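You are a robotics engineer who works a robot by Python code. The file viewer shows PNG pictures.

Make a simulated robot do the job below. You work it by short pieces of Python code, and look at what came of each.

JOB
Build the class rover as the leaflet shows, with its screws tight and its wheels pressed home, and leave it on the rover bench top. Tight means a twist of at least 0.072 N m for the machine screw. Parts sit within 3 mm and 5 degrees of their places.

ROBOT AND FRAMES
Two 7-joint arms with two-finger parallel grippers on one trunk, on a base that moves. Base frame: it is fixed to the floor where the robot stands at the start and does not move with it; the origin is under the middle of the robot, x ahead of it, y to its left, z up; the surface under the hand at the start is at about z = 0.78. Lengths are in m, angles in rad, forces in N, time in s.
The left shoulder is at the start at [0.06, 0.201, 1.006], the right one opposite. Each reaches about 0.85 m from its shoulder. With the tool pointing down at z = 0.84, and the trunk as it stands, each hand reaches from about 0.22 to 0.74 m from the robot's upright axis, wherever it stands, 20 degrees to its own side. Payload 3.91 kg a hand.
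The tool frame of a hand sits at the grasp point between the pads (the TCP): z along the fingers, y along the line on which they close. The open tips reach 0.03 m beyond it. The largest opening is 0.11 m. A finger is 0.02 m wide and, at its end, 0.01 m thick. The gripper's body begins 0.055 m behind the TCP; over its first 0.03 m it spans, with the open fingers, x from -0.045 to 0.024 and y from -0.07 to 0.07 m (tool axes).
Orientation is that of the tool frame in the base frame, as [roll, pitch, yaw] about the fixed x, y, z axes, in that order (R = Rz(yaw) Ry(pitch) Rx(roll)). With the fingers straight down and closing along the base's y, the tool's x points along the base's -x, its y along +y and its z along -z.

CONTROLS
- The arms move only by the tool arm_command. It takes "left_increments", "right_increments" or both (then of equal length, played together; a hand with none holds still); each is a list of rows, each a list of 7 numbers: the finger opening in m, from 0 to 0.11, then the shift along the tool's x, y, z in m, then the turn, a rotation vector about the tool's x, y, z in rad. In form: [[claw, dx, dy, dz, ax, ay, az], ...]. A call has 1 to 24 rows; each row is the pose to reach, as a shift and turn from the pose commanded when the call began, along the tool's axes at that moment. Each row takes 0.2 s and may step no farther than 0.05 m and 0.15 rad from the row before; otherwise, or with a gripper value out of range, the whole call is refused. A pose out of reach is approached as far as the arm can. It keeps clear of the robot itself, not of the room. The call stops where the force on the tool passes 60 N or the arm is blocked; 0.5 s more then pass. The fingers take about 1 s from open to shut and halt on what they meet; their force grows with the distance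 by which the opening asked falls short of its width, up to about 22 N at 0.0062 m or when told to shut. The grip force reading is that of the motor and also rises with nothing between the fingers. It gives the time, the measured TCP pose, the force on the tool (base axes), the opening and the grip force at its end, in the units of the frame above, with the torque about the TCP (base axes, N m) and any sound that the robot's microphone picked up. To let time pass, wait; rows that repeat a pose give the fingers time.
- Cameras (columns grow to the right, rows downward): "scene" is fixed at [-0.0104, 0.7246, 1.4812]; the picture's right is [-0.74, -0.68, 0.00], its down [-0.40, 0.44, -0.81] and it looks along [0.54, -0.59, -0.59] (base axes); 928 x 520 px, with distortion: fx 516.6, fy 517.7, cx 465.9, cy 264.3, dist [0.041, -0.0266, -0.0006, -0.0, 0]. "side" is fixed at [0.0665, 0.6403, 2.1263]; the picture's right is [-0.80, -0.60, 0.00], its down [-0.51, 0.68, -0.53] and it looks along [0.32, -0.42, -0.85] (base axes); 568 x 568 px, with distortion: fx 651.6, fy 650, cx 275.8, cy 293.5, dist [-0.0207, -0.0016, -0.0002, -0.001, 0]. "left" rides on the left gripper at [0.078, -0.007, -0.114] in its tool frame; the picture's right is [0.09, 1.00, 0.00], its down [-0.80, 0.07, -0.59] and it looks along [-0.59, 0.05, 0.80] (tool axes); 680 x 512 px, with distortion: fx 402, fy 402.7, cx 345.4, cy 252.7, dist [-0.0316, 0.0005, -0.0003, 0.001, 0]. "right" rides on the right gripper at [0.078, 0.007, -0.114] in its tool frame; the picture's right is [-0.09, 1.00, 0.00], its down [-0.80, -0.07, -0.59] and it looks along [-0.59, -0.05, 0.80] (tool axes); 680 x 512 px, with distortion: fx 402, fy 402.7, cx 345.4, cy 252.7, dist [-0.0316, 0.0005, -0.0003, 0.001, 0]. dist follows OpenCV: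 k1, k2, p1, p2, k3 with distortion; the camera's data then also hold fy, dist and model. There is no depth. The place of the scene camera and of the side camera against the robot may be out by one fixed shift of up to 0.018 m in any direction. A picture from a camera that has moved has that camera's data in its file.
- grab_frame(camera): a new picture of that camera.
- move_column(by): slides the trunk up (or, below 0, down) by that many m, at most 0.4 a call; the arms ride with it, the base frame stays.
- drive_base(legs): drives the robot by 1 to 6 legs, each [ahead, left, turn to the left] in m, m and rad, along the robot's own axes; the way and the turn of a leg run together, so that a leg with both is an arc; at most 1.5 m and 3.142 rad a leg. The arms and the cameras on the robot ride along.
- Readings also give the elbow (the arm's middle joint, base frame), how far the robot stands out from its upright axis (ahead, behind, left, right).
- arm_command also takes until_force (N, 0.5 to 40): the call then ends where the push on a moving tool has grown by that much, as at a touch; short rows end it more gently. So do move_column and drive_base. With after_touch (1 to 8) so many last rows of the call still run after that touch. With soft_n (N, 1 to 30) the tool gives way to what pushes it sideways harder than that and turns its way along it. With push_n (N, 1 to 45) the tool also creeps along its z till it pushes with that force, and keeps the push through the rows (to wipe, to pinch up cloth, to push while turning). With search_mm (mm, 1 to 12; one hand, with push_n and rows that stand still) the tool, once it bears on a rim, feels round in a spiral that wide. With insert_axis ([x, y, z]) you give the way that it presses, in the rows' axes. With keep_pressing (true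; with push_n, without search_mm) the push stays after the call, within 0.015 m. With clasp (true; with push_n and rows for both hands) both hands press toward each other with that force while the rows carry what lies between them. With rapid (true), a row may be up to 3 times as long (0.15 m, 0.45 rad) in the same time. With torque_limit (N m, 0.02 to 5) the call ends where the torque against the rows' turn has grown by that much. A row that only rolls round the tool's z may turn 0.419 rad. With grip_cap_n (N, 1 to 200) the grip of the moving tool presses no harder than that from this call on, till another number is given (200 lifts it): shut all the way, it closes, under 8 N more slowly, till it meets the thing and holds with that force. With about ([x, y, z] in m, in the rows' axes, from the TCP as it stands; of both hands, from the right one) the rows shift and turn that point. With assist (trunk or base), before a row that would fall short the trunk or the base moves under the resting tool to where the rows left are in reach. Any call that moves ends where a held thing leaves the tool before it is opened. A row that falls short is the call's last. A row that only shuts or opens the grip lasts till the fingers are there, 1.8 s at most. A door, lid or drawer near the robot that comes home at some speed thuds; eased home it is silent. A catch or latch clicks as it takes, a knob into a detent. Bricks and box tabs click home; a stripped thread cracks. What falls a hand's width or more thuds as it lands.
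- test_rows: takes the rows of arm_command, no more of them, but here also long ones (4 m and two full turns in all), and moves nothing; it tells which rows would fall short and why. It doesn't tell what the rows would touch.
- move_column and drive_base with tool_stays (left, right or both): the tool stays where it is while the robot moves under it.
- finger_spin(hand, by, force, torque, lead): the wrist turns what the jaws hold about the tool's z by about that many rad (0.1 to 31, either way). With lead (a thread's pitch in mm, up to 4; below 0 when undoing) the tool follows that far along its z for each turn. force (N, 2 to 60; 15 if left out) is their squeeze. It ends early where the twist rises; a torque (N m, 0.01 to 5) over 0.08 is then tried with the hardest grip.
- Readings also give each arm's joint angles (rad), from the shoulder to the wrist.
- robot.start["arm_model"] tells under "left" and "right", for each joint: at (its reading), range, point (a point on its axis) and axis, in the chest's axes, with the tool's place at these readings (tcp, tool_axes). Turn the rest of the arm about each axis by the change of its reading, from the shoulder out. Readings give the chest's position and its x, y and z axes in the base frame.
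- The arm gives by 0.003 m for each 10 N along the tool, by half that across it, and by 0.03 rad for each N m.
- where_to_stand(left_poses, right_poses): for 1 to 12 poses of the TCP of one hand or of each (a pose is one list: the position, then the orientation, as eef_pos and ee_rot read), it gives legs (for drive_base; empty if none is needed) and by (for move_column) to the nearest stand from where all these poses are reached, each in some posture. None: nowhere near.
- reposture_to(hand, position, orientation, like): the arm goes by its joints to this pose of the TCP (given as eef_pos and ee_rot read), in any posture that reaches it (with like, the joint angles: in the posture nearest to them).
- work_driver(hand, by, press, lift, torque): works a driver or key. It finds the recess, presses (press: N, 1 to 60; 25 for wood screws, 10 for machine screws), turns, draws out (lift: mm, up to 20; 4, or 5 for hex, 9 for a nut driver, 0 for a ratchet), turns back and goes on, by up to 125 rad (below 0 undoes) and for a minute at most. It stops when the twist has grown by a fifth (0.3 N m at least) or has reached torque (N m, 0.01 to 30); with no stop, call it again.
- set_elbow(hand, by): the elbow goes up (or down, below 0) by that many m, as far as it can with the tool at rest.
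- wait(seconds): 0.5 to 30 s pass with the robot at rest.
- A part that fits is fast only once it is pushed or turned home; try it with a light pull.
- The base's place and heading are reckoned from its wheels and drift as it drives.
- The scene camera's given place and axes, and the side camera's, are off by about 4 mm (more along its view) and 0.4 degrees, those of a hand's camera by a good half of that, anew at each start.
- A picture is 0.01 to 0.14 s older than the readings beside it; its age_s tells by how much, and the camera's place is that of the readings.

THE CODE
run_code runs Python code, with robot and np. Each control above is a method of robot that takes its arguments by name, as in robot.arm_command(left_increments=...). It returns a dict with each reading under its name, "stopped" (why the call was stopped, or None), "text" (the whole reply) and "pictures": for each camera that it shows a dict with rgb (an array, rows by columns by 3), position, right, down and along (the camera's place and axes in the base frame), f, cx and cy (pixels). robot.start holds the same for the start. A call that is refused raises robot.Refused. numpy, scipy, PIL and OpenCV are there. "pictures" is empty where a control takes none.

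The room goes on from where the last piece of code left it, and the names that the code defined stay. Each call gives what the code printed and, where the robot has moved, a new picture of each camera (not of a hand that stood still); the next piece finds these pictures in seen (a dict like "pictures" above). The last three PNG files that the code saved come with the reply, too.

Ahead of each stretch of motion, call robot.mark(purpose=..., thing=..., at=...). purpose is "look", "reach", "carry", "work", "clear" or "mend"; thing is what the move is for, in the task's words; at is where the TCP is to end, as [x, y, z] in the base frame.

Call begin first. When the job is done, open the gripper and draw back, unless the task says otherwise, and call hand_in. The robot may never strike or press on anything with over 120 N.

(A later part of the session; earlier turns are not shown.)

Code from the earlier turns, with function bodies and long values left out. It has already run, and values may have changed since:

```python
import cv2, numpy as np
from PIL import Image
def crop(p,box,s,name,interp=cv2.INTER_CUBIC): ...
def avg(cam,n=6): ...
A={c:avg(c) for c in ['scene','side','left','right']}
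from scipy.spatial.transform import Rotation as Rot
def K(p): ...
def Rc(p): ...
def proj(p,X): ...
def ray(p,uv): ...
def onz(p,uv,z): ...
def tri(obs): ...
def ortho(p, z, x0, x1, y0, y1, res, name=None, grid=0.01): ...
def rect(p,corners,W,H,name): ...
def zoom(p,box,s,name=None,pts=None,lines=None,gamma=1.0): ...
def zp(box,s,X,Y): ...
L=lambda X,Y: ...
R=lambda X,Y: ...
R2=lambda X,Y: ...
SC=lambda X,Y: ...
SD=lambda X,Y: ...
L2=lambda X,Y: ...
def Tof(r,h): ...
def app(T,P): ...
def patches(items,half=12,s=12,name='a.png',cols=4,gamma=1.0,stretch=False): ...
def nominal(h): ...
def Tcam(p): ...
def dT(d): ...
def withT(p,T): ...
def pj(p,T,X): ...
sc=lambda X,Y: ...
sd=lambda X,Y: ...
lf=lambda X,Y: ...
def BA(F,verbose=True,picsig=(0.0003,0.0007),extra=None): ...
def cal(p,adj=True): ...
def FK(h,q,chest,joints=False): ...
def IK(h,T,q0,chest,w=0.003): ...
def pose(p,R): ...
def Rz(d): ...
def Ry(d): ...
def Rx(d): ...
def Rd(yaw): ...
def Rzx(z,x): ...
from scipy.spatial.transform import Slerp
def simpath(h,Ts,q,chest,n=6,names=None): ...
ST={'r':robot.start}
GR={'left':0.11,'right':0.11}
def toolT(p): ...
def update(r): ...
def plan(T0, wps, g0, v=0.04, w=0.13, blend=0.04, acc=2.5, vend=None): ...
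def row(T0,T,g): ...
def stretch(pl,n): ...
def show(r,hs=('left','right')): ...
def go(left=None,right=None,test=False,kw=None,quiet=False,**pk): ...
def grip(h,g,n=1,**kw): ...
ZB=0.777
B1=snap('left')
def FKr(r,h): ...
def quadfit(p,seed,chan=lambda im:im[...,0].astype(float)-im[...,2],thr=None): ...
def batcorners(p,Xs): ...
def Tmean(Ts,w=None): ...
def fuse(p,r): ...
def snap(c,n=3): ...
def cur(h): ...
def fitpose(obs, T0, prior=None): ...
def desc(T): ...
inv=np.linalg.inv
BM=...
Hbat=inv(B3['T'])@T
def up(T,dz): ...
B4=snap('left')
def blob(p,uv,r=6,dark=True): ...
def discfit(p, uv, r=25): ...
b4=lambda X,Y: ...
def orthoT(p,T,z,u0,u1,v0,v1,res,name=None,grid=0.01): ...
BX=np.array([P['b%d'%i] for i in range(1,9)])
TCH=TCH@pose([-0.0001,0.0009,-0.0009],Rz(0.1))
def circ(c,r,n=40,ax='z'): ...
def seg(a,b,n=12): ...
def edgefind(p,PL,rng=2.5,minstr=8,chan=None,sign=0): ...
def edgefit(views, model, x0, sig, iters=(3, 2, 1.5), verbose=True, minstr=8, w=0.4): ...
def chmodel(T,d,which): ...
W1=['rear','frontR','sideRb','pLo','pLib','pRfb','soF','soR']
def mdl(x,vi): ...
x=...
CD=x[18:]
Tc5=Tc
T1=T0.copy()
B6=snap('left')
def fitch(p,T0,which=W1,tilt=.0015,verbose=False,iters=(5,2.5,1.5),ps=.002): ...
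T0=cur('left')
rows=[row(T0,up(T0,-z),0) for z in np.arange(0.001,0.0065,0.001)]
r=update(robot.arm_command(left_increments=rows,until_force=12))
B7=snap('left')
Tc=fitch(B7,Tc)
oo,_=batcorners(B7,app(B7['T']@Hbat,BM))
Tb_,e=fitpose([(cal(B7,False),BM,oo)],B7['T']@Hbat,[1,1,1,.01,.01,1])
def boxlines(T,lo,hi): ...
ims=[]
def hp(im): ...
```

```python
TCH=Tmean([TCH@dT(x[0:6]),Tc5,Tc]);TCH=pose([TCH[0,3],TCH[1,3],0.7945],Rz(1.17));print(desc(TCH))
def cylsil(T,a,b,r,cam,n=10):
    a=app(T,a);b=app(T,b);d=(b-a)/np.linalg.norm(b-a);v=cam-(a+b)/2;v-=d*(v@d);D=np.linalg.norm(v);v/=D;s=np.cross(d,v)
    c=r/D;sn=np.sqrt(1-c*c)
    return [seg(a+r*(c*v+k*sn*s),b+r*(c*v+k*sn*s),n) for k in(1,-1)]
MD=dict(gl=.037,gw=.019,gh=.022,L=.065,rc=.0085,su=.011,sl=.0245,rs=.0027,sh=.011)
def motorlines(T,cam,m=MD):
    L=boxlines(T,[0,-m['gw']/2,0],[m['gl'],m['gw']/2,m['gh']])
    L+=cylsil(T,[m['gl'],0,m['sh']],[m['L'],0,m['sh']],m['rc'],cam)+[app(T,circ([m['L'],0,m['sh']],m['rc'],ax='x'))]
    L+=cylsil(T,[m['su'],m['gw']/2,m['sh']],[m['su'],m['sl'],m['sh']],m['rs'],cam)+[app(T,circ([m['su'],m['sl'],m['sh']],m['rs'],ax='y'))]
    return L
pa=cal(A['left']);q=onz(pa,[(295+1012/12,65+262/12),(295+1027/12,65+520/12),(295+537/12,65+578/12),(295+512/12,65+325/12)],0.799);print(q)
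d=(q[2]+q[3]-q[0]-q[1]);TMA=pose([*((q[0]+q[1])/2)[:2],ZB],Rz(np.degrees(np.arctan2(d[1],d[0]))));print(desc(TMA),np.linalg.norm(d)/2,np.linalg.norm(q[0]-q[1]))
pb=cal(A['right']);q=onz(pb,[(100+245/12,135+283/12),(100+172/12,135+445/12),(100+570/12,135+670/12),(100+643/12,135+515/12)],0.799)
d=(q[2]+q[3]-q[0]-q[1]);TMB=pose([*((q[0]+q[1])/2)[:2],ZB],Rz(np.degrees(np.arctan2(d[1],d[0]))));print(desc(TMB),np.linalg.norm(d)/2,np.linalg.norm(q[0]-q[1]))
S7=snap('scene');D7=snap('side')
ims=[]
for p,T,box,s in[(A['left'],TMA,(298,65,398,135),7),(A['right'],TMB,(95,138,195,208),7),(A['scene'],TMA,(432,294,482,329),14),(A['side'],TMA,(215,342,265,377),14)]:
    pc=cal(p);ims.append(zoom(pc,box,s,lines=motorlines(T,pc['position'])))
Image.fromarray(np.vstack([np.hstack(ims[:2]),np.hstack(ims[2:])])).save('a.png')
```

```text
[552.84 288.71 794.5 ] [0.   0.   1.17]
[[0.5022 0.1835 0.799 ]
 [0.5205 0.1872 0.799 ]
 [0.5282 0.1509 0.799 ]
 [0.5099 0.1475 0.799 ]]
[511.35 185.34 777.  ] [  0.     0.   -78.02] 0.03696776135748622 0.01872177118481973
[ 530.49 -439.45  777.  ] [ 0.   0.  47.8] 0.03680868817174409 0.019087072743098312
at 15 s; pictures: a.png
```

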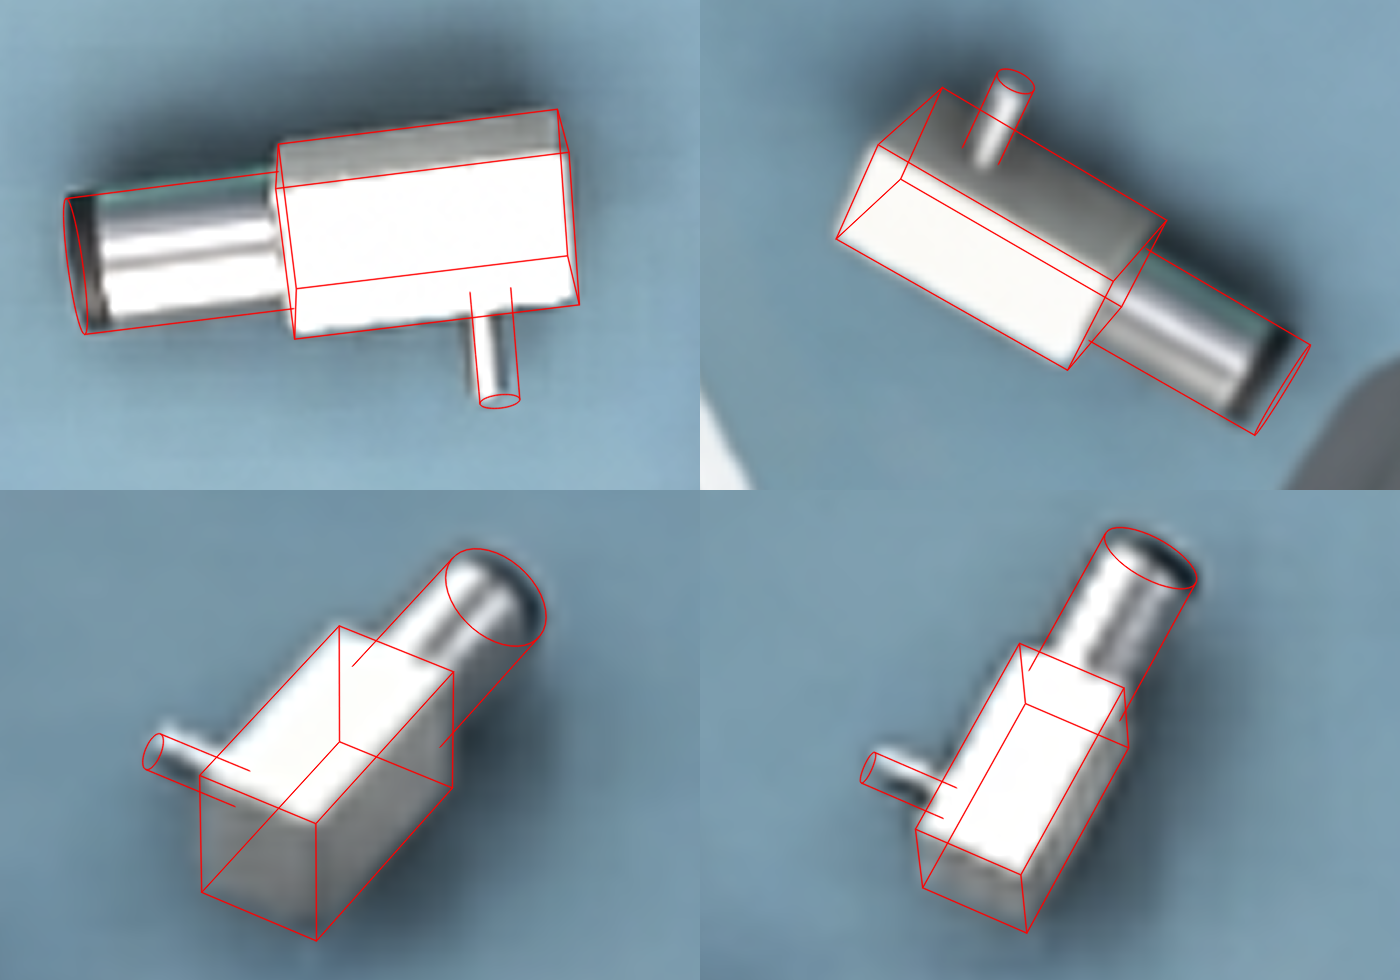

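```python
MD['su']=0.012
R7=snap('right')
print(proj(cal(S7),app(TMB,[0.03,0,0.01])),proj(cal(D7),app(TMB,[0.03,0,0.01])))
ims=[]
for p,T,box,s in[(R7,TMB,(95,138,195,208),7),(R7,None,(95,138,195,208),7),(A['scene'],TMB,(575,185,625,220),14),(D7,TMB,(340,183,390,218),14)]:
    pc=cal(p);ims.append(zoom(pc,box,s,lines=None if T is None else motorlines(T,pc['position'])))
Image.fromarray(np.vstack([np.hstack(ims[:2]),np.hstack(ims[2:])])).save('a.png')
a=orthoT(cal(A['right']),TMB,0.011,-0.01,0.075,-0.03,0.035,0.0001,None,0.005)
b=orthoT(cal(A['left']),TMA,0.011,-0.01,0.075,-0.03,0.035,0.0001,None,0.005)
Image.fromarray(np.hstack([a,b])).save('b.png')
```

```text
[[596.4731 201.9335]] [[364.7133 199.4298]]
at 15 s; pictures: a.png, b.png
```

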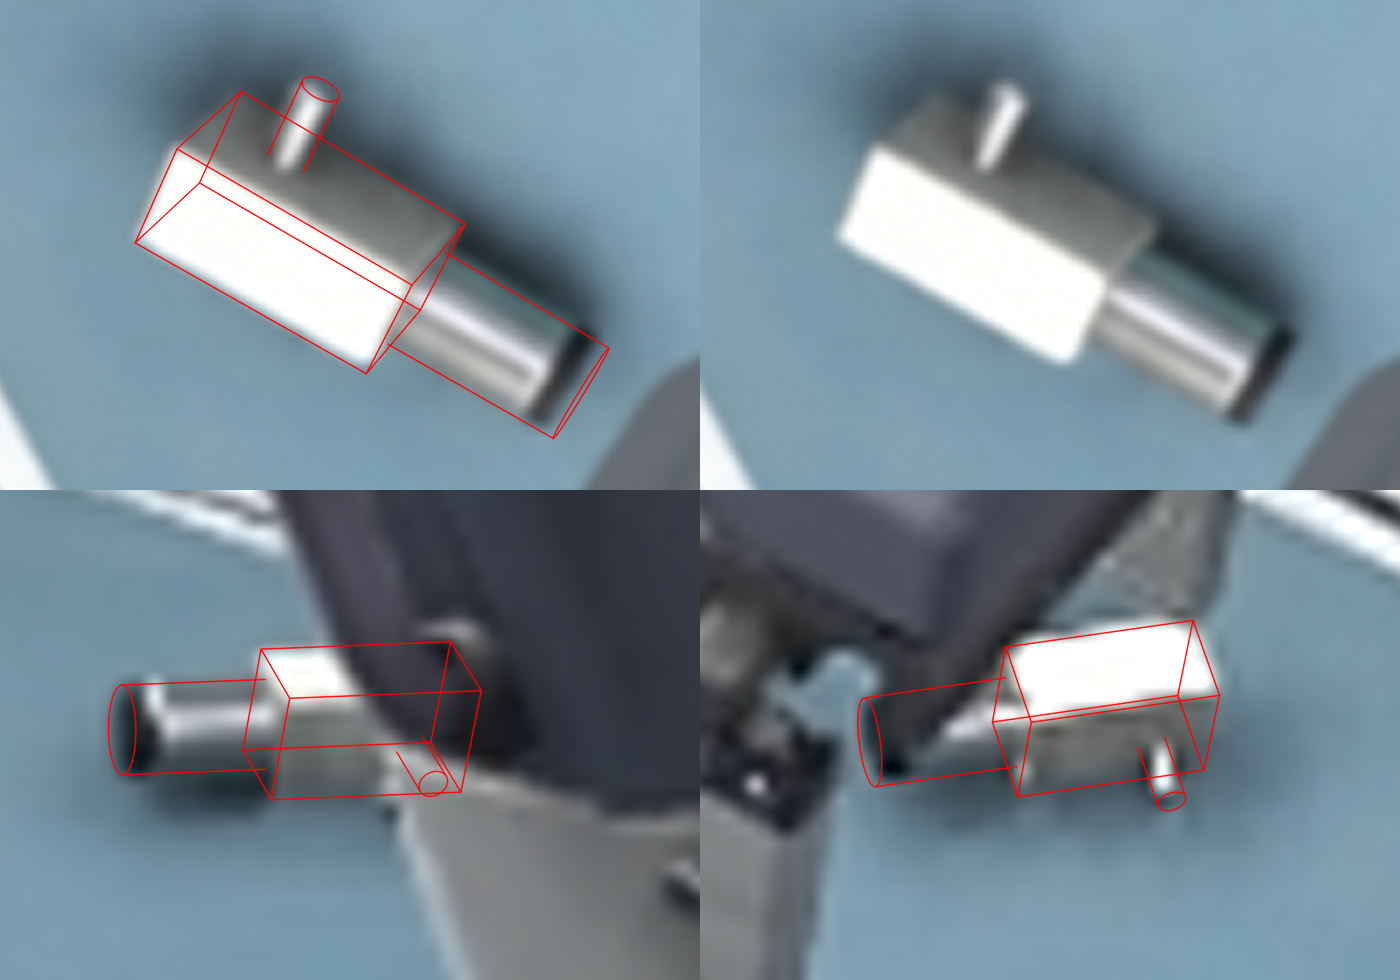

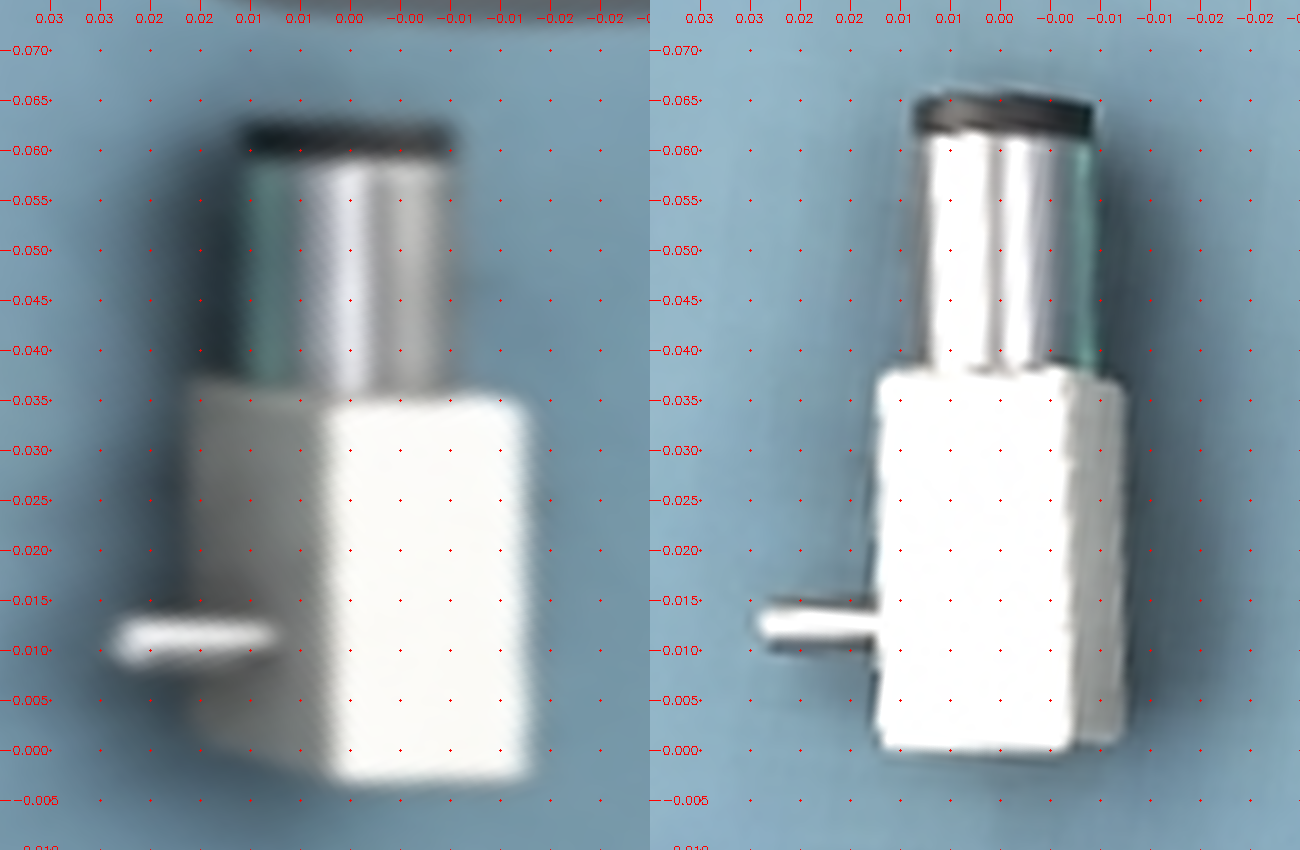

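```python
TMB=TMB@pose([-0.0013,0,0],np.eye(3));MD['L']=0.064
GM=pose([0.0275,0,0.039],np.diag([1.,-1,-1]))   # tool in the motor frame
TgA=TMA@GM;print(desc(TgA))
T0=cur('left')
robot.mark(purpose='clear',thing='battery',at=up(T0,0.04)[:3,3].tolist())
r=grip('left',0.043)
robot.mark(purpose='reach',thing='first motor',at=TgA[:3,3].tolist())
r=go(left=[(up(T0,0.05),0.043),(up(TgA,0.065),0.04),(up(TgA,0.022),0.036)],blend=0.025)
M1=snap('left');pc=cal(M1)
zoom(pc,(220,40,480,300),4,'a.png',lines=motorlines(TMA,pc['position']));
```

```text
[517.06 158.44 816.  ] [-180.      0.    -78.02]
t 15.9 stopped: None
  left [0.5079, 0.2877, 0.8295] [3.135, 0.005, -1.544] F [0.0, -0.4, -0.2] M [0.0, 0.01, -0.01] w 0.0432 0.0 q [-0.11, 0.72, -0.4, 1.59, -0.12, 0.81, 1.5]
   > left joints allow a turn about the tool's z of: [5.061, -2.269]
t 18.2 stopped: None
  left [0.5149, 0.1571, 0.8398] [-3.134, -0.001, -1.37] F [0.0, -0.2, 0.0] M [0.02, 0.03, 0.04] w 0.0371 0.1 q [-0.41, 0.81, -0.42, 1.59, -0.06, 0.81, 1.91]
   > left joints allow a turn about the tool's z of: [5.585, -1.92]
  err mm [-2.94 -1.08  1.49] deg [ 0.03 -0.4  -0.47] read-cam [ 0.78 -0.26  0.31]
at 18 s; pictures: scene, left, side, a.png
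```

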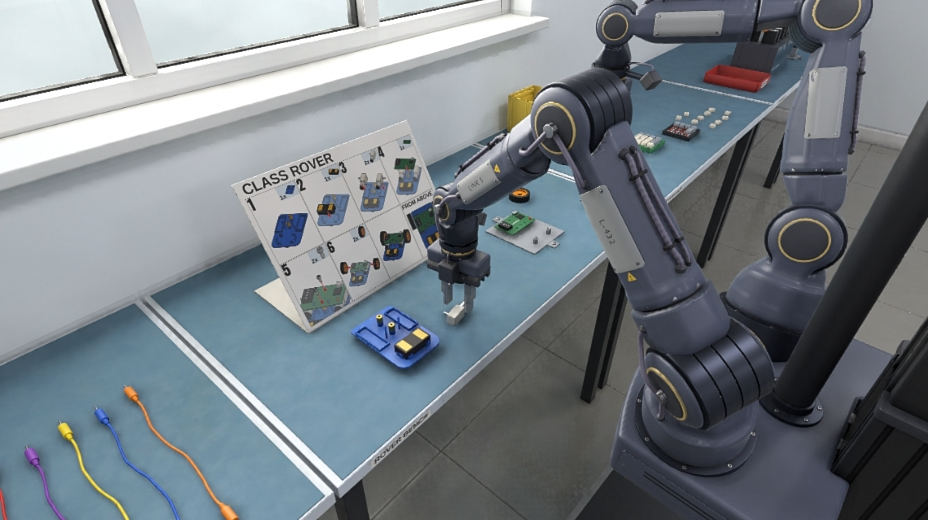

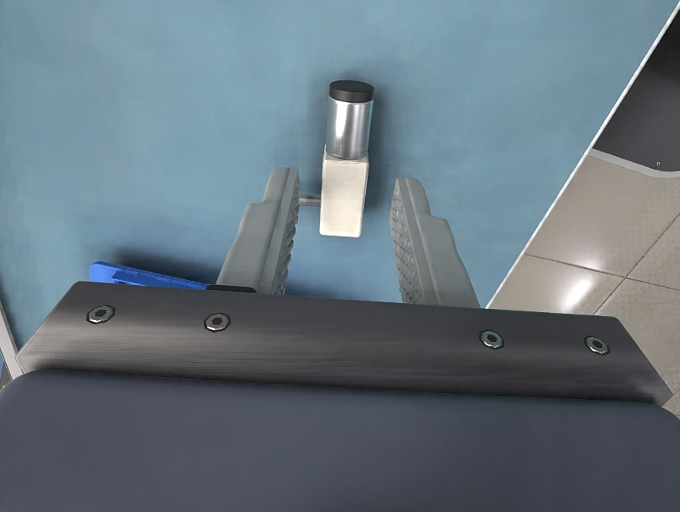

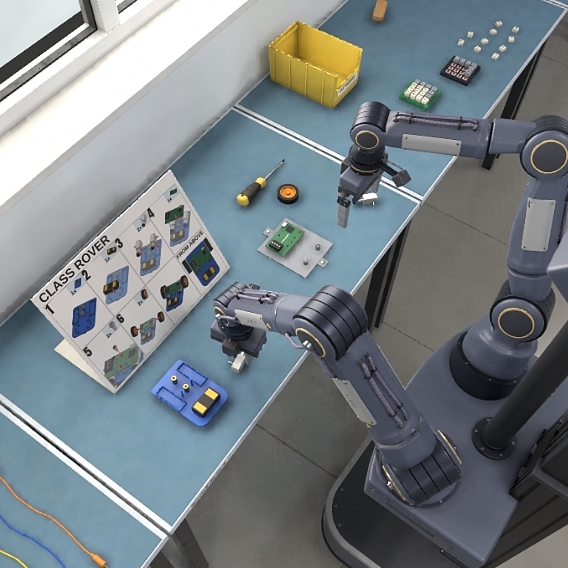

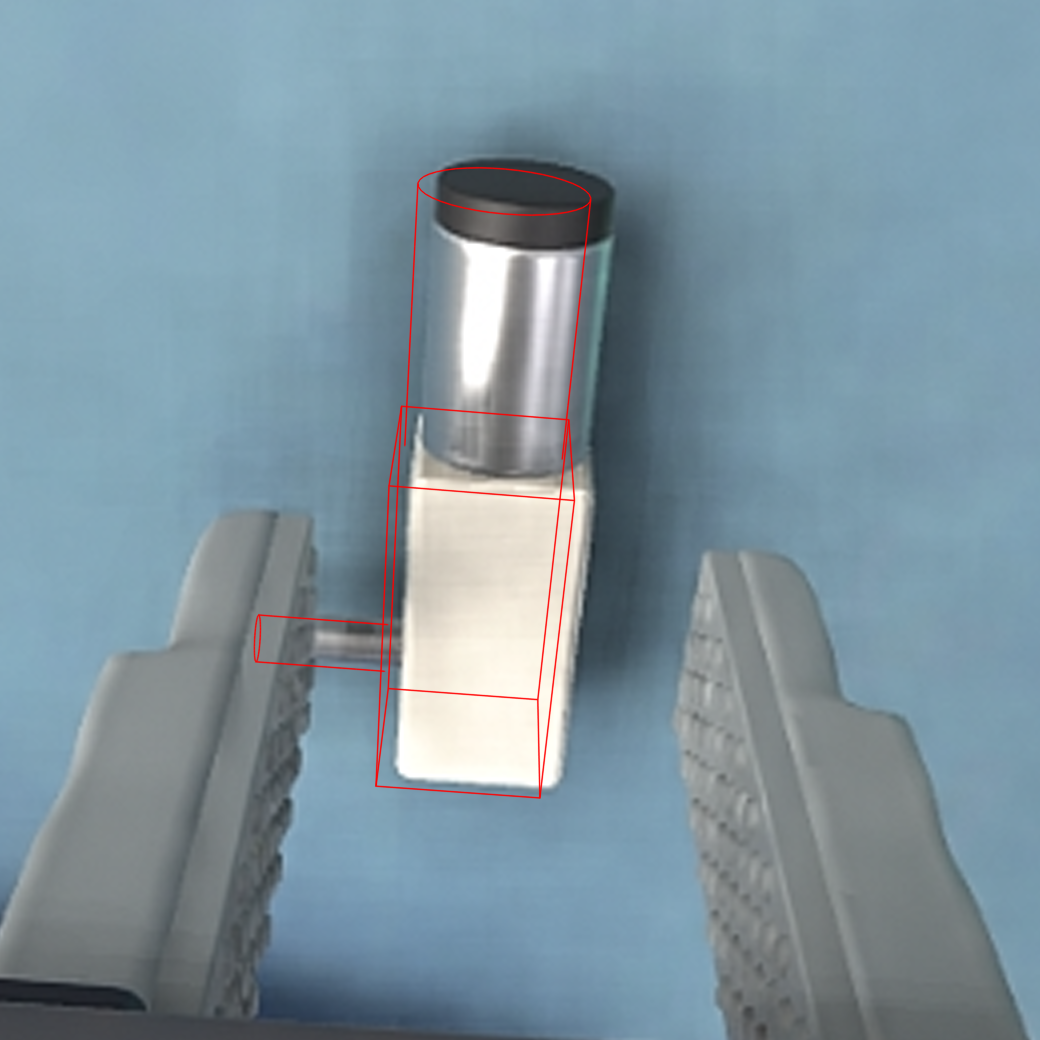

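```python
def motedges(T,cam,d,which):
    gl,gw,gh,L,rc,cl=d
    M={'rear':seg([0,-.007,gh],[0,.007,gh],8),'sp':seg([.002,gw/2,gh],[.009,gw/2,gh],5),'sm':seg([.002,-gw/2,gh],[.009,-gw/2,gh],5),
       'sp2':seg([.017,gw/2,gh],[.035,gw/2,gh],8),'sm2':seg([.017,-gw/2,gh],[.035,-gw/2,gh],8),'front':seg([gl,-.007,gh],[gl,.007,gh],8)}
    t=np.linspace(0.35,np.pi-.35,14)
    M['capin']=np.c_[0*t+L-cl,rc*np.cos(t),gh/2+rc*np.sin(t)]
    M['capbot']=np.c_[0*t+L,rc*np.cos(t),gh/2-rc*np.sin(t)]
    out=[app(T,M[k]) for k in which if k in M]
    if 'cap' in which: out+=cylsil(T,[L-.003,0,gh/2],[L-.0005,0,gh/2],rc,cam,4)
    return out
md0=np.array([.037,.019,.022,.064,.0087,.0035])
pc=cal(M1);T_=TMA@pose([0.001,-0.0024,0],np.eye(3))
WM=['rear','sp','sm','sp2','sm2','capin','capbot','cap']
def T4(T,x): return T@dT(np.r_[x[:3],0,0,x[3]])
x=edgefit([pc],lambda x,vi:motedges(T4(T_,x),pc['position'],x[4:],WM),np.r_[0,0,0,0,md0],[.002,.002,.0003,.02,.0001,.0005,.0001,.001,.0005,.001],iters=(4,2,1.5))
print(np.round(x*1000,2));md=x[4:];TMA1=T4(T_,x)
print('motor',desc(TMA1),'goal',desc(TMA1@GM),'tool',desc(M1['T']),'fk',desc(FKr(ST['r'],'left')))
CMD={'left':up(TgA,0.022),'right':cur('right')}
```

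```text
res [(0, 0, 8, 0.01, 0.14), (0, 1, 5, 0.07, 0.14), (0, 2, 5, -0.6, 0.37), (0, 3, 8, -0.01, 0.18), (0, 4, 8, 0.24, 0.18), (0, 5, 14, 0.0, 0.11), (0, 6, 14, 0.0, 0.17), (0, 7, 4, -0.05, 0.24), (0, 8, 4, -0.09, 0.11)]
sd [0.23 0.06 0.3  1.47 0.1  0.09 0.1  0.17 0.06 0.08]
[ 0.4   0.24 -0.03  1.71 37.   18.83 22.   63.56  8.64  4.04]
motor [509.54 183.53 776.97] [  0.     0.   -77.92] goal [515.29 156.63 815.97] [180.     0.   -77.92] tool [514.12 157.36 839.49] [-179.6    -0.06  -78.49] fk [513.91 157.35 840.22] [-179.48   -0.06  -78.7 ]
at 18 s; pictures: none, as the robot has not moved
```

```python
def go(left=None,right=None,test=False,kw=None,quiet=False,ref='cmd',tail=2,**pk):
    W={h:w for h,w in(('left',left),('right',right)) if w}
    T0={h:(CMD[h] if ref=='cmd' else cur(h)) for h in W}
    PL={h:plan(T0[h],W[h],GR[h],tail=tail,**pk) for h in W}
    n=max(len(p) for p in PL.values()); PL={h:plan(T0[h],W[h],GR[h],tail=tail,n=n,**pk) for h in W}
    if test:
        ix=np.unique(np.linspace(0,n-1,min(n,24)).round().astype(int))
        print(n,robot.test_rows(**{h+'_increments':[row(T0[h],*PL[h][i]) for i in ix] for h in W})['text']);return PL
    nch=int(np.ceil(n/24));sz=int(np.ceil(n/nch))
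    for i in range(0,n,sz):
        r=update(robot.arm_command(**{h+'_increments':[row(T0[h],*x) for x in PL[h][i:i+sz]] for h in W},**(kw or {})))
        for h in W:
            T1,GR[h]=PL[h][min(i+sz,n)-1];CMD[h]=CMD[h]@inv(T0[h])@T1;T0[h]=T1
        if r['stopped']:
            for h in W: CMD[h]=cur(h)
            break
    if not quiet:
        show(r,list(W))
        for h in W:
            T=cur(h);Tt=W[h][-1][0]
            print('  err mm',np.round((T[:3,3]-Tt[:3,3])*1000,2),'deg',np.round(Rot.from_matrix(T[:3,:3]@Tt[:3,:3].T).as_rotvec(degrees=True),2),'fk',np.round((FKr(r,h)[:3,3]-Tt[:3,3])*1000,2))
    return r
def plan(T0,wps,g0,v=0.04,w=0.13,blend=0.04,acc=2.5,tail=2,n=None):
    Ts=[T0]+[a for a,_ in wps]; gsq=[g0]
    for _,g in wps: gsq.append(gsq[-1] if g is None else g)
    sg=[max(np.linalg.norm(b[:3,3]-a[:3,3])/v,Rot.from_matrix(b[:3,:3]@a[:3,:3].T).magnitude()/w,1e-3) for a,b in zip(Ts,Ts[1:])]
    s=np.r_[0,np.cumsum(sg)]; N=max(int(s[-1]*40),40); ss=np.linspace(0,s[-1],N)
    pos=np.c_[[np.interp(ss,s,[T[i,3] for T in Ts]) for i in range(3)]].T
    q=Slerp(s,Rot.from_matrix([T[:3,:3] for T in Ts]))(ss).as_quat()
    for i in range(1,N):
        if q[i]@q[i-1]<0:q[i]=-q[i]
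    D=np.c_[pos,q]; k=int(blend/v/(ss[1]))
    if k>0 and len(wps)>1:
        cs=np.vstack([np.zeros(7),np.cumsum(D,0)]);E=D.copy()
        for i in range(N):
            m=min(k,i,N-1-i);E[i]=(cs[i+m+1]-cs[i-m])/(2*m+1)
        D=E
    ta=min(acc,max(s[-1],1));td=ta+tail
    if n is None: n=max(int(np.ceil(s[-1]+ta/2+td*2/3)),int(np.ceil(ta+td)))
    tt=np.linspace(0,n,2001);vv=np.minimum(np.minimum(1,tt/ta),((n-tt)/td)**2);u=np.r_[0,np.cumsum((vv[1:]+vv[:-1])/2)];u/=u[-1]
    out=[]
    for j in range(1,n+1):
        sj=np.interp(j,tt,u)*s[-1]; d=np.array([np.interp(sj,ss,D[:,i]) for i in range(7)])
        out.append((pose(d[:3],Rot.from_quat(d[3:]).as_matrix()),float(np.interp(sj,s,gsq))))
    return out
r=go(left=[(TMA1@GM,0.036)],v=0.015,tail=1)
M2=snap('left');pc=cal(M2)
def fitmot(p,T_,which=WM,sig=[.002,.002,.0003,.02],iters=(4,2,1.5),verbose=False):
    pc=cal(p);x=edgefit([pc],lambda x,vi:motedges(T4(T_,x),pc['position'],md,which),np.zeros(4),sig,iters=iters,verbose=verbose);return T4(T_,x)
T_=fitmot(M2,TMA1);print(desc(T_),desc(inv(T_)@M2['T']))
r=grip('left',0.0)
M3=snap('left');T_=fitmot(M3,M3['T']@inv(GM),['rear','sp','sm','capin','capbot','cap'],verbose=True);print(desc(T_),desc(inv(T_)@M3['T']))
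HA=inv(M3['T'])@T_
zoom(cal(M3),(220,40,480,300),4,'a.png',lines=motorlines(T_,cal(M3)['position']));
```

```text
t 19.1 stopped: None
  left [0.5138, 0.1567, 0.8169] [-3.135, -0.001, -1.361] F [0.7, 0.7, -0.1] M [0.0, 0.02, -0.03] w 0.0371 0.0 q [-0.39, 0.85, -0.42, 1.6, -0.05, 0.76, 1.92]
   > left joints allow a turn about the tool's z of: [5.585, -1.92]
  err mm [-1.43  0.53  1.76] deg [ 0.02 -0.39 -0.08] fk [-1.93  0.11  2.29]
[510.46 184.84 777.3 ] [  0.     0.   -77.97] [27.78 -2.45 40.43] [-179.62   -0.06   -0.04]
t 19.9 stopped: None
  left [0.5133, 0.1565, 0.8173] [-3.135, 0.001, -1.361] F [-0.3, 0.2, 0.3] M [0.01, 0.06, 0.0] w 0.018 22.0 q [-0.39, 0.85, -0.42, 1.6, -0.05, 0.76, 1.92]
   > left joints allow a turn about the tool's z of: [5.585, -1.92]
res [(0, 0, 8, -0.02, 0.2), (0, 1, 5, 0.64, 0.26), (0, 2, 5, -1.14, 0.07), (0, 3, 14, -0.03, 0.22), (0, 4, 14, 0.04, 0.25), (0, 5, 4, -0.01, 0.16), (0, 6, 4, -0.11, 0.07)]
sd [0.07 0.15 0.18 2.5 ]
[508.12 184.38 777.32] [  0.36   0.   -78.21] [27.9  -0.21 40.83] [180.     0.     0.21]
at 20 s; pictures: scene, left, side, a.png
```

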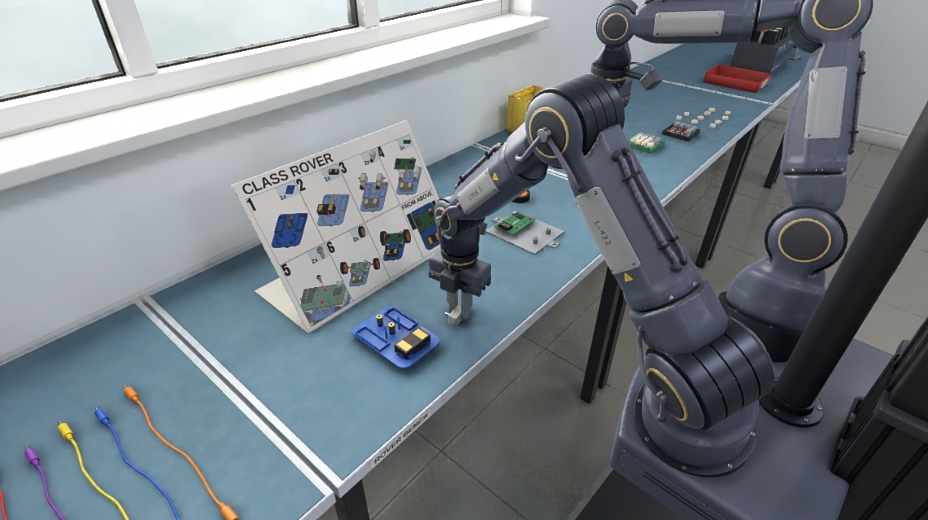

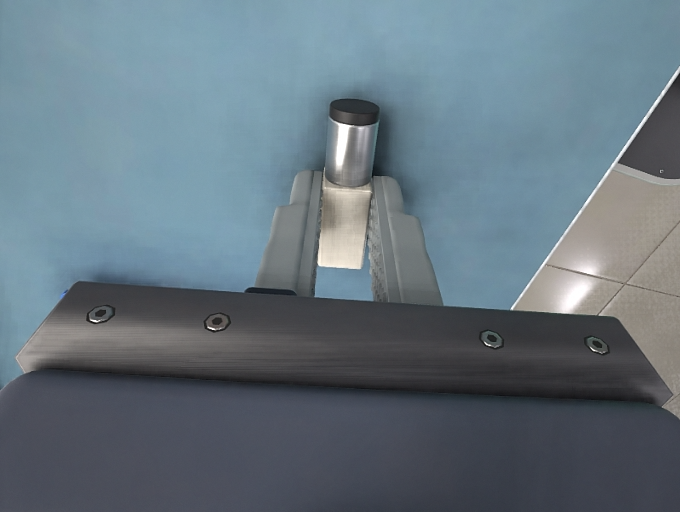

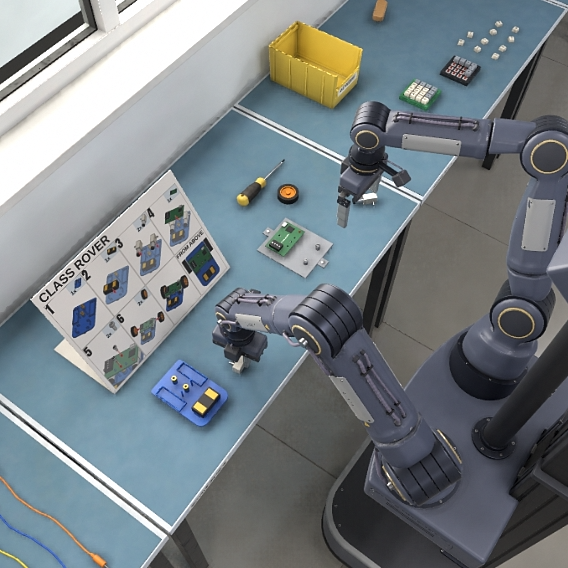

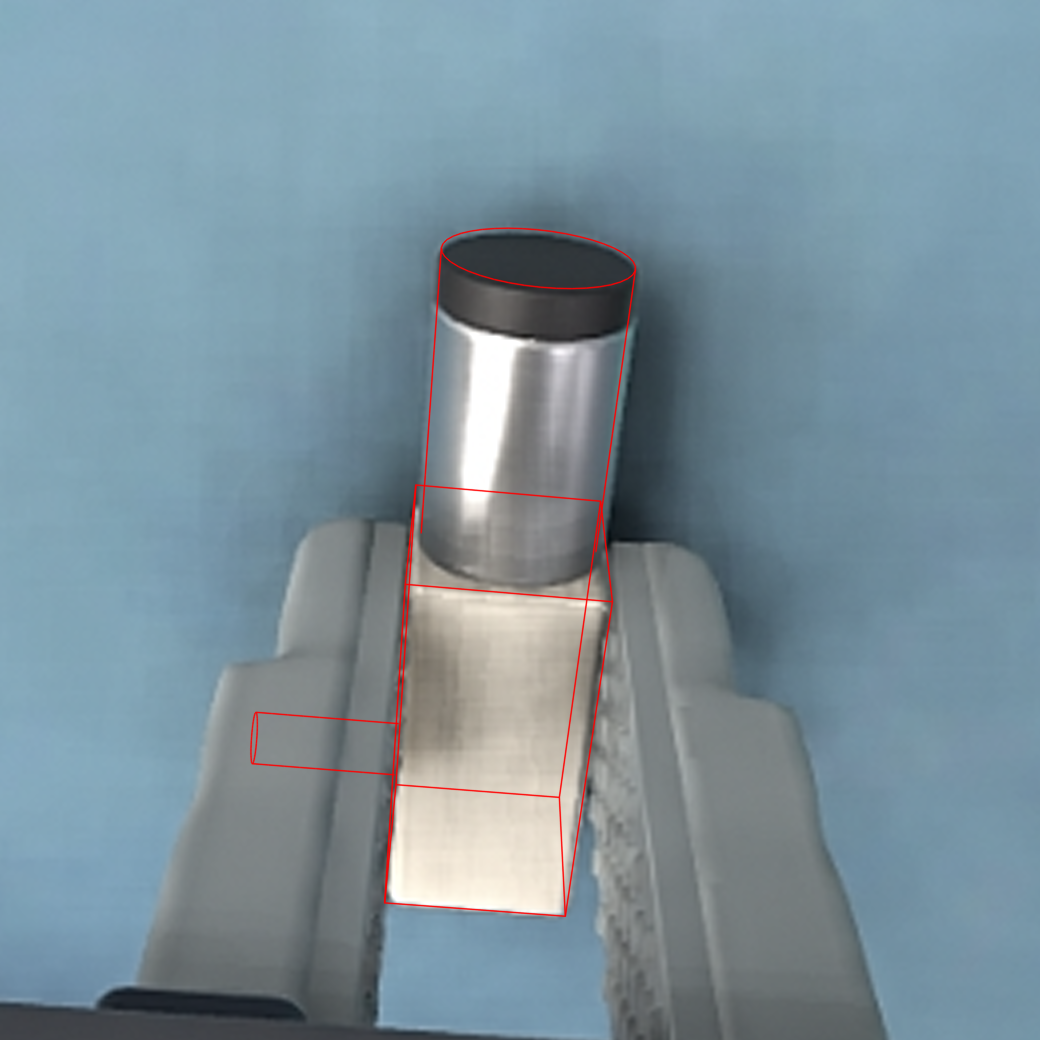

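```python
go.__defaults__=(None,None,False,None,False,'meas',1.5)
PKR=pose([0.05775,-0.0361,0],Rz(180))
PKL=pose([0.05775,0.0361,0.022],Rz(180)@Rx(180))
Tg=TCH@PKR@inv(HA);print(desc(Tg))
T0=cur('left')
robot.mark(purpose='carry',thing='first motor',at=Tg[:3,3].tolist())
Ta=up(T0,0.055);Ta[:3,:3]=Rz(-15)@Ta[:3,:3]
r=go(left=[(Ta,0),(up(Tg,0.05),0),(up(Tg,0.010),0)],blend=0.03)
M4=snap('left');pc=cal(M4)
Ls=chmodel(TCH,CD,['rear','front','sideR','sideL','soF','soR'])
for s in(1,-1): Ls.append(app(TCH,[[-.0086,s*.0238,.005],[.0604,s*.0238,.005],[.0604,s*.0482,.005],[-.0086,s*.0482,.005],[-.0086,s*.0238,.005]]))
zoom(pc,(240,0,640,310),3,'a.png',lines=Ls+motorlines(M4['T']@HA,pc['position']));
```

```text
[583.42 253.43 835.33] [-180.      0.   -178.62]
t 24.0 stopped: None
  left [0.585, 0.2526, 0.8435] [3.141, 0.002, -3.115] F [-1.2, -0.8, 0.0] M [0.04, 0.04, 0.06] w 0.018 22.1 q [0.06, 0.86, -0.01, 1.25, -0.4, 1.04, 0.17]
   > left joints allow a turn about the tool's z of: [3.491, -3.491]
  err mm [ 1.79 -1.16 -1.28] deg [ 0.05 -0.09  0.13] fk [ 0.32 -1.01 -0.98]
at 24 s; pictures: scene, left, side, a.png
```

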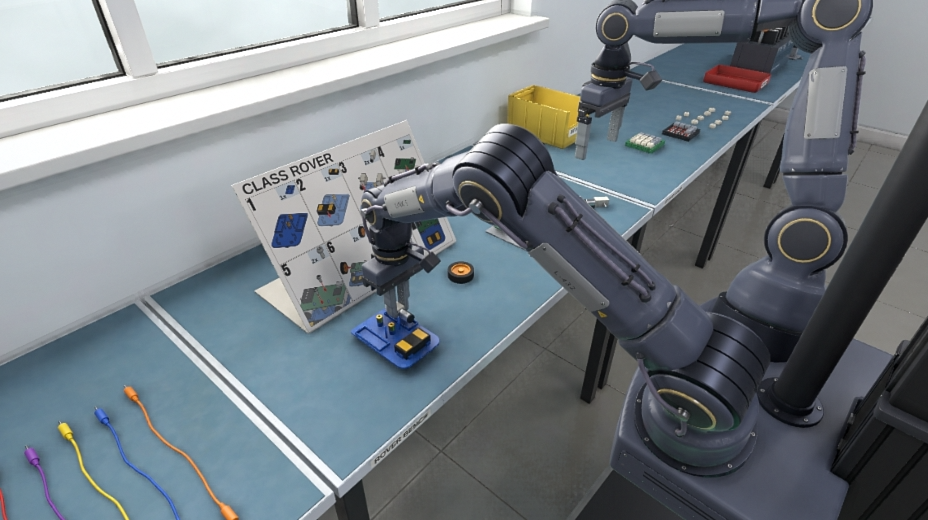

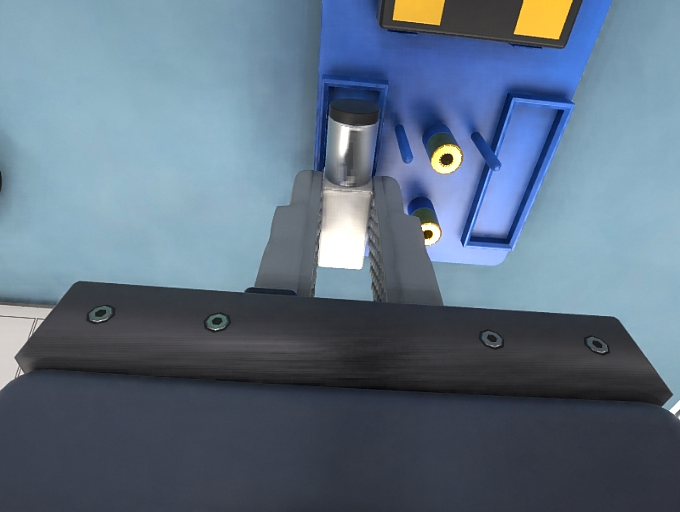

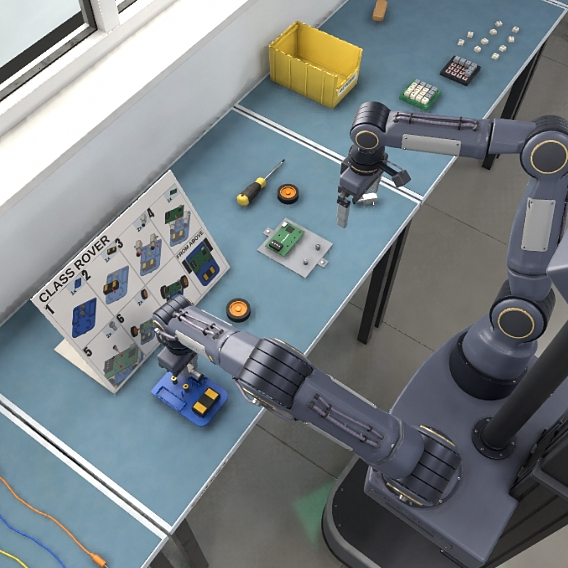

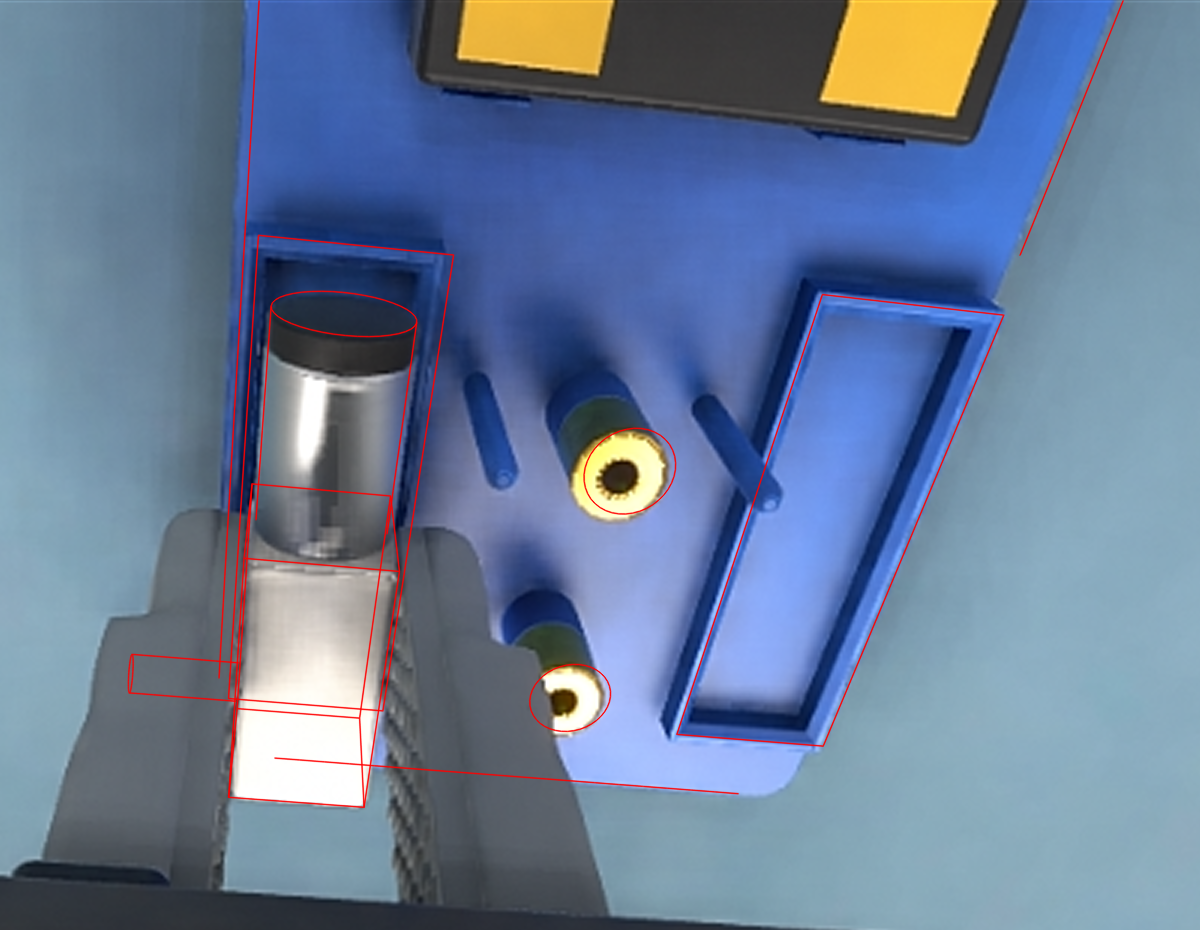

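```python
CN=['L','W','uF','uR','hs','rs','pu0','pu1','pv0','pv1','hw','iu1','iv1']
CDd=dict(L=.075,W=.05,uF=.0109,uR=.0448,hs=.0215,rs=.00565,pu0=-.0086,pu1=.0604,pv0=.0238,pv1=.0482,hw=.005,iu1=.058,iv1=.046)
def chm(T,d,which):
    g=d
    M={'rear':lambda:seg([g['L'],-.04,0],[g['L'],.04,0],20),'rearL':lambda:seg([g['L'],.018,0],[g['L'],.042,0],10),'frontR':lambda:seg([-g['L'],-.03,0],[-g['L'],-.012,0],8),
     'sideRb':lambda:seg([-.05,-g['W'],-.0015],[.06,-g['W'],-.0015],25),'sR':lambda:seg([-.036,-g['W'],0],[-.012,-g['W'],0],10),'sL':lambda:seg([-.04,g['W'],0],[-.012,g['W'],0],10),
     'pLib':lambda:seg([.025,g['pv0'],0],[.055,g['pv0'],0],12),'pRfb':lambda:seg([g['pu0'],-.044,0],[g['pu0'],-.028,0],8),'pLfb':lambda:seg([g['pu0'],.044,0],[g['pu0'],.028,0],8),
     'pLr':lambda:seg([g['iu1'],.029,0],[g['iu1'],.043,0],8),'pRr':lambda:seg([g['iu1'],-.029,0],[g['iu1'],-.043,0],8),'pLo':lambda:seg([.02,g['iv1'],0],[.054,g['iv1'],0],12),
     'pRib':lambda:seg([.025,-g['pv0'],0],[.055,-g['pv0'],0],12),'pRo':lambda:seg([.02,-g['iv1'],0],[.054,-g['iv1'],0],12),
     'soF':lambda:circ([g['uF'],0,g['hs']],g['rs']),'soR':lambda:circ([g['uR'],0,g['hs']],g['rs']),'soRh':lambda:circ([g['uR'],0,g['hs']],g['rs'])[3:20]}
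    return [app(T,M[k]()) for k in which]
WA=['rear','frontR','sideRb','pLo','pLib','pRfb','soF','soR','pLr','pRr'];WB=['rearL','sR','sL','pLib','pRfb','pLfb','pLr','pLo','soF','soRh']
VW=[cal(B4,False),cal(B7,False),cal(M4,False)]
T3=[TCH@pose([0,0,-.0007],np.eye(3)),TCH@pose([0.0004,0,.0003],np.eye(3)),TCH@pose([0.0003,-.0012,0],np.eye(3))]
def mdl(x,vi): return chm(T3[vi]@dT(x[6*vi:6*vi+6]),dict(zip(CN,x[18:])),WA if vi<2 else WB)
x=edgefit(VW,mdl,np.r_[np.zeros(18),[CDd[k] for k in CN]],np.r_[([.002]*3+[.0015,.0015,.01])*3,.00005,.0002,[.001]*11],iters=(3,2,1.5))
print(np.round(x[:18]*1000,2));CDd=dict(zip(CN,x[18:]));print({k:round(v*1000,2) for k,v in CDd.items()})
Tc=T3[2]@dT(x[12:18]);print(desc(Tc))
Tm=fitmot(M4,M4['T']@HA,['rear','capin','capbot','cap'],sig=[.001,.001,.0003,.01],iters=(2,1.5),verbose=True)
print('motor in chassis',desc(inv(Tc)@Tm),'in tool',desc(inv(M4['T'])@Tm),desc(HA))
orthoT(cal(M4),Tc,0.0,-0.025,0.075,-0.055,0.055,0.0001,'a.png',0.005);
```

```text
res [(0, 0, 20, 0.01, 0.18), (0, 1, 8, 0.02, 0.25), (0, 2, 23, -0.04, 0.32), (0, 3, 12, 0.05, 0.12), (0, 4, 12, -0.0, 0.15), (0, 5, 8, -0.11, 0.14), (0, 6, 41, 0.34, 0.4), (0, 7, 40, -0.23, 0.34), (0, 8, 3, -0.37, 0.67), (0, 9, 2, 1.37, 0.11), (1, 0, 20, 0.0, 0.11), (1, 1, 8, -0.01, 0.08), (1, 2, 23, -0.06, 0.44), (1, 3, 12, 0.02, 0.19), (1, 4, 12, -0.0, 0.16), (1, 5, 8, 0.18, 0.11), (1, 6, 40, 0.4, 0.39), (1, 7, 41, -0.07, 0.47), (1, 8, 1, 1.11, 0.0), (2, 0, 10, -0.12, 0.17), (2, 1, 8, -0.08, 0.32), (2, 2, 10, -0.07, 0.2), (2, 3, 12, 0.01, 0.1), (2, 4, 8, 0.19, 0.12), (2, 5, 8, 0.3, 0.07), (2, 6, 8, 0.15, 0.16), (2, 7, 12, -0.06, 0.12), (2, 8, 41, -0.16, 0.4), (2, 9, 17, -0.2, 0.23)]
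sd [0.06 0.1  0.16 1.61 1.79 0.85 0.06 0.1  0.13 1.48 1.37 0.77 0.11 0.09
 0.23 1.47 2.06 0.99 0.05 0.08 0.11 0.12 0.14 0.02 0.07 1.   0.07 1.
 1.   0.11 0.09]
[ 0.03  0.01 -0.04 -2.01  2.87  1.46  0.14  0.18  0.03 -1.81  0.65 -1.12
  0.96  0.24 -0.79  1.27  5.1   2.66]
{'L': np.float64(74.99), 'W': np.float64(50.42), 'uF': np.float64(10.92), 'uR': np.float64(44.95), 'hs': np.float64(21.18), 'rs': np.float64(5.65), 'pu0': np.float64(-8.66), 'pu1': np.float64(60.4), 'pv0': np.float64(23.72), 'pv1': np.float64(48.2), 'hw': np.float64(5.0), 'iu1': np.float64(57.49), 'iv1': np.float64(46.16)}
[554.12 287.77 793.71] [0.07 0.29 1.32]
res [(0, 0, 8, -0.05, 0.13), (0, 1, 14, -0.1, 0.26), (0, 2, 14, 0.07, 0.24), (0, 3, 4, -0.05, 0.11), (0, 4, 4, -0.38, 0.15)]
sd [0.07 0.34 0.16 5.41]
motor in chassis [ 58.1  -36.34  10.11] [   0.03    0.38 -179.84] in tool [-27.82  -0.27  40.61] [180.     0.     0.03] [-27.9   -0.31  40.83] [180.     0.     0.21]
at 24 s; pictures: a.png
```

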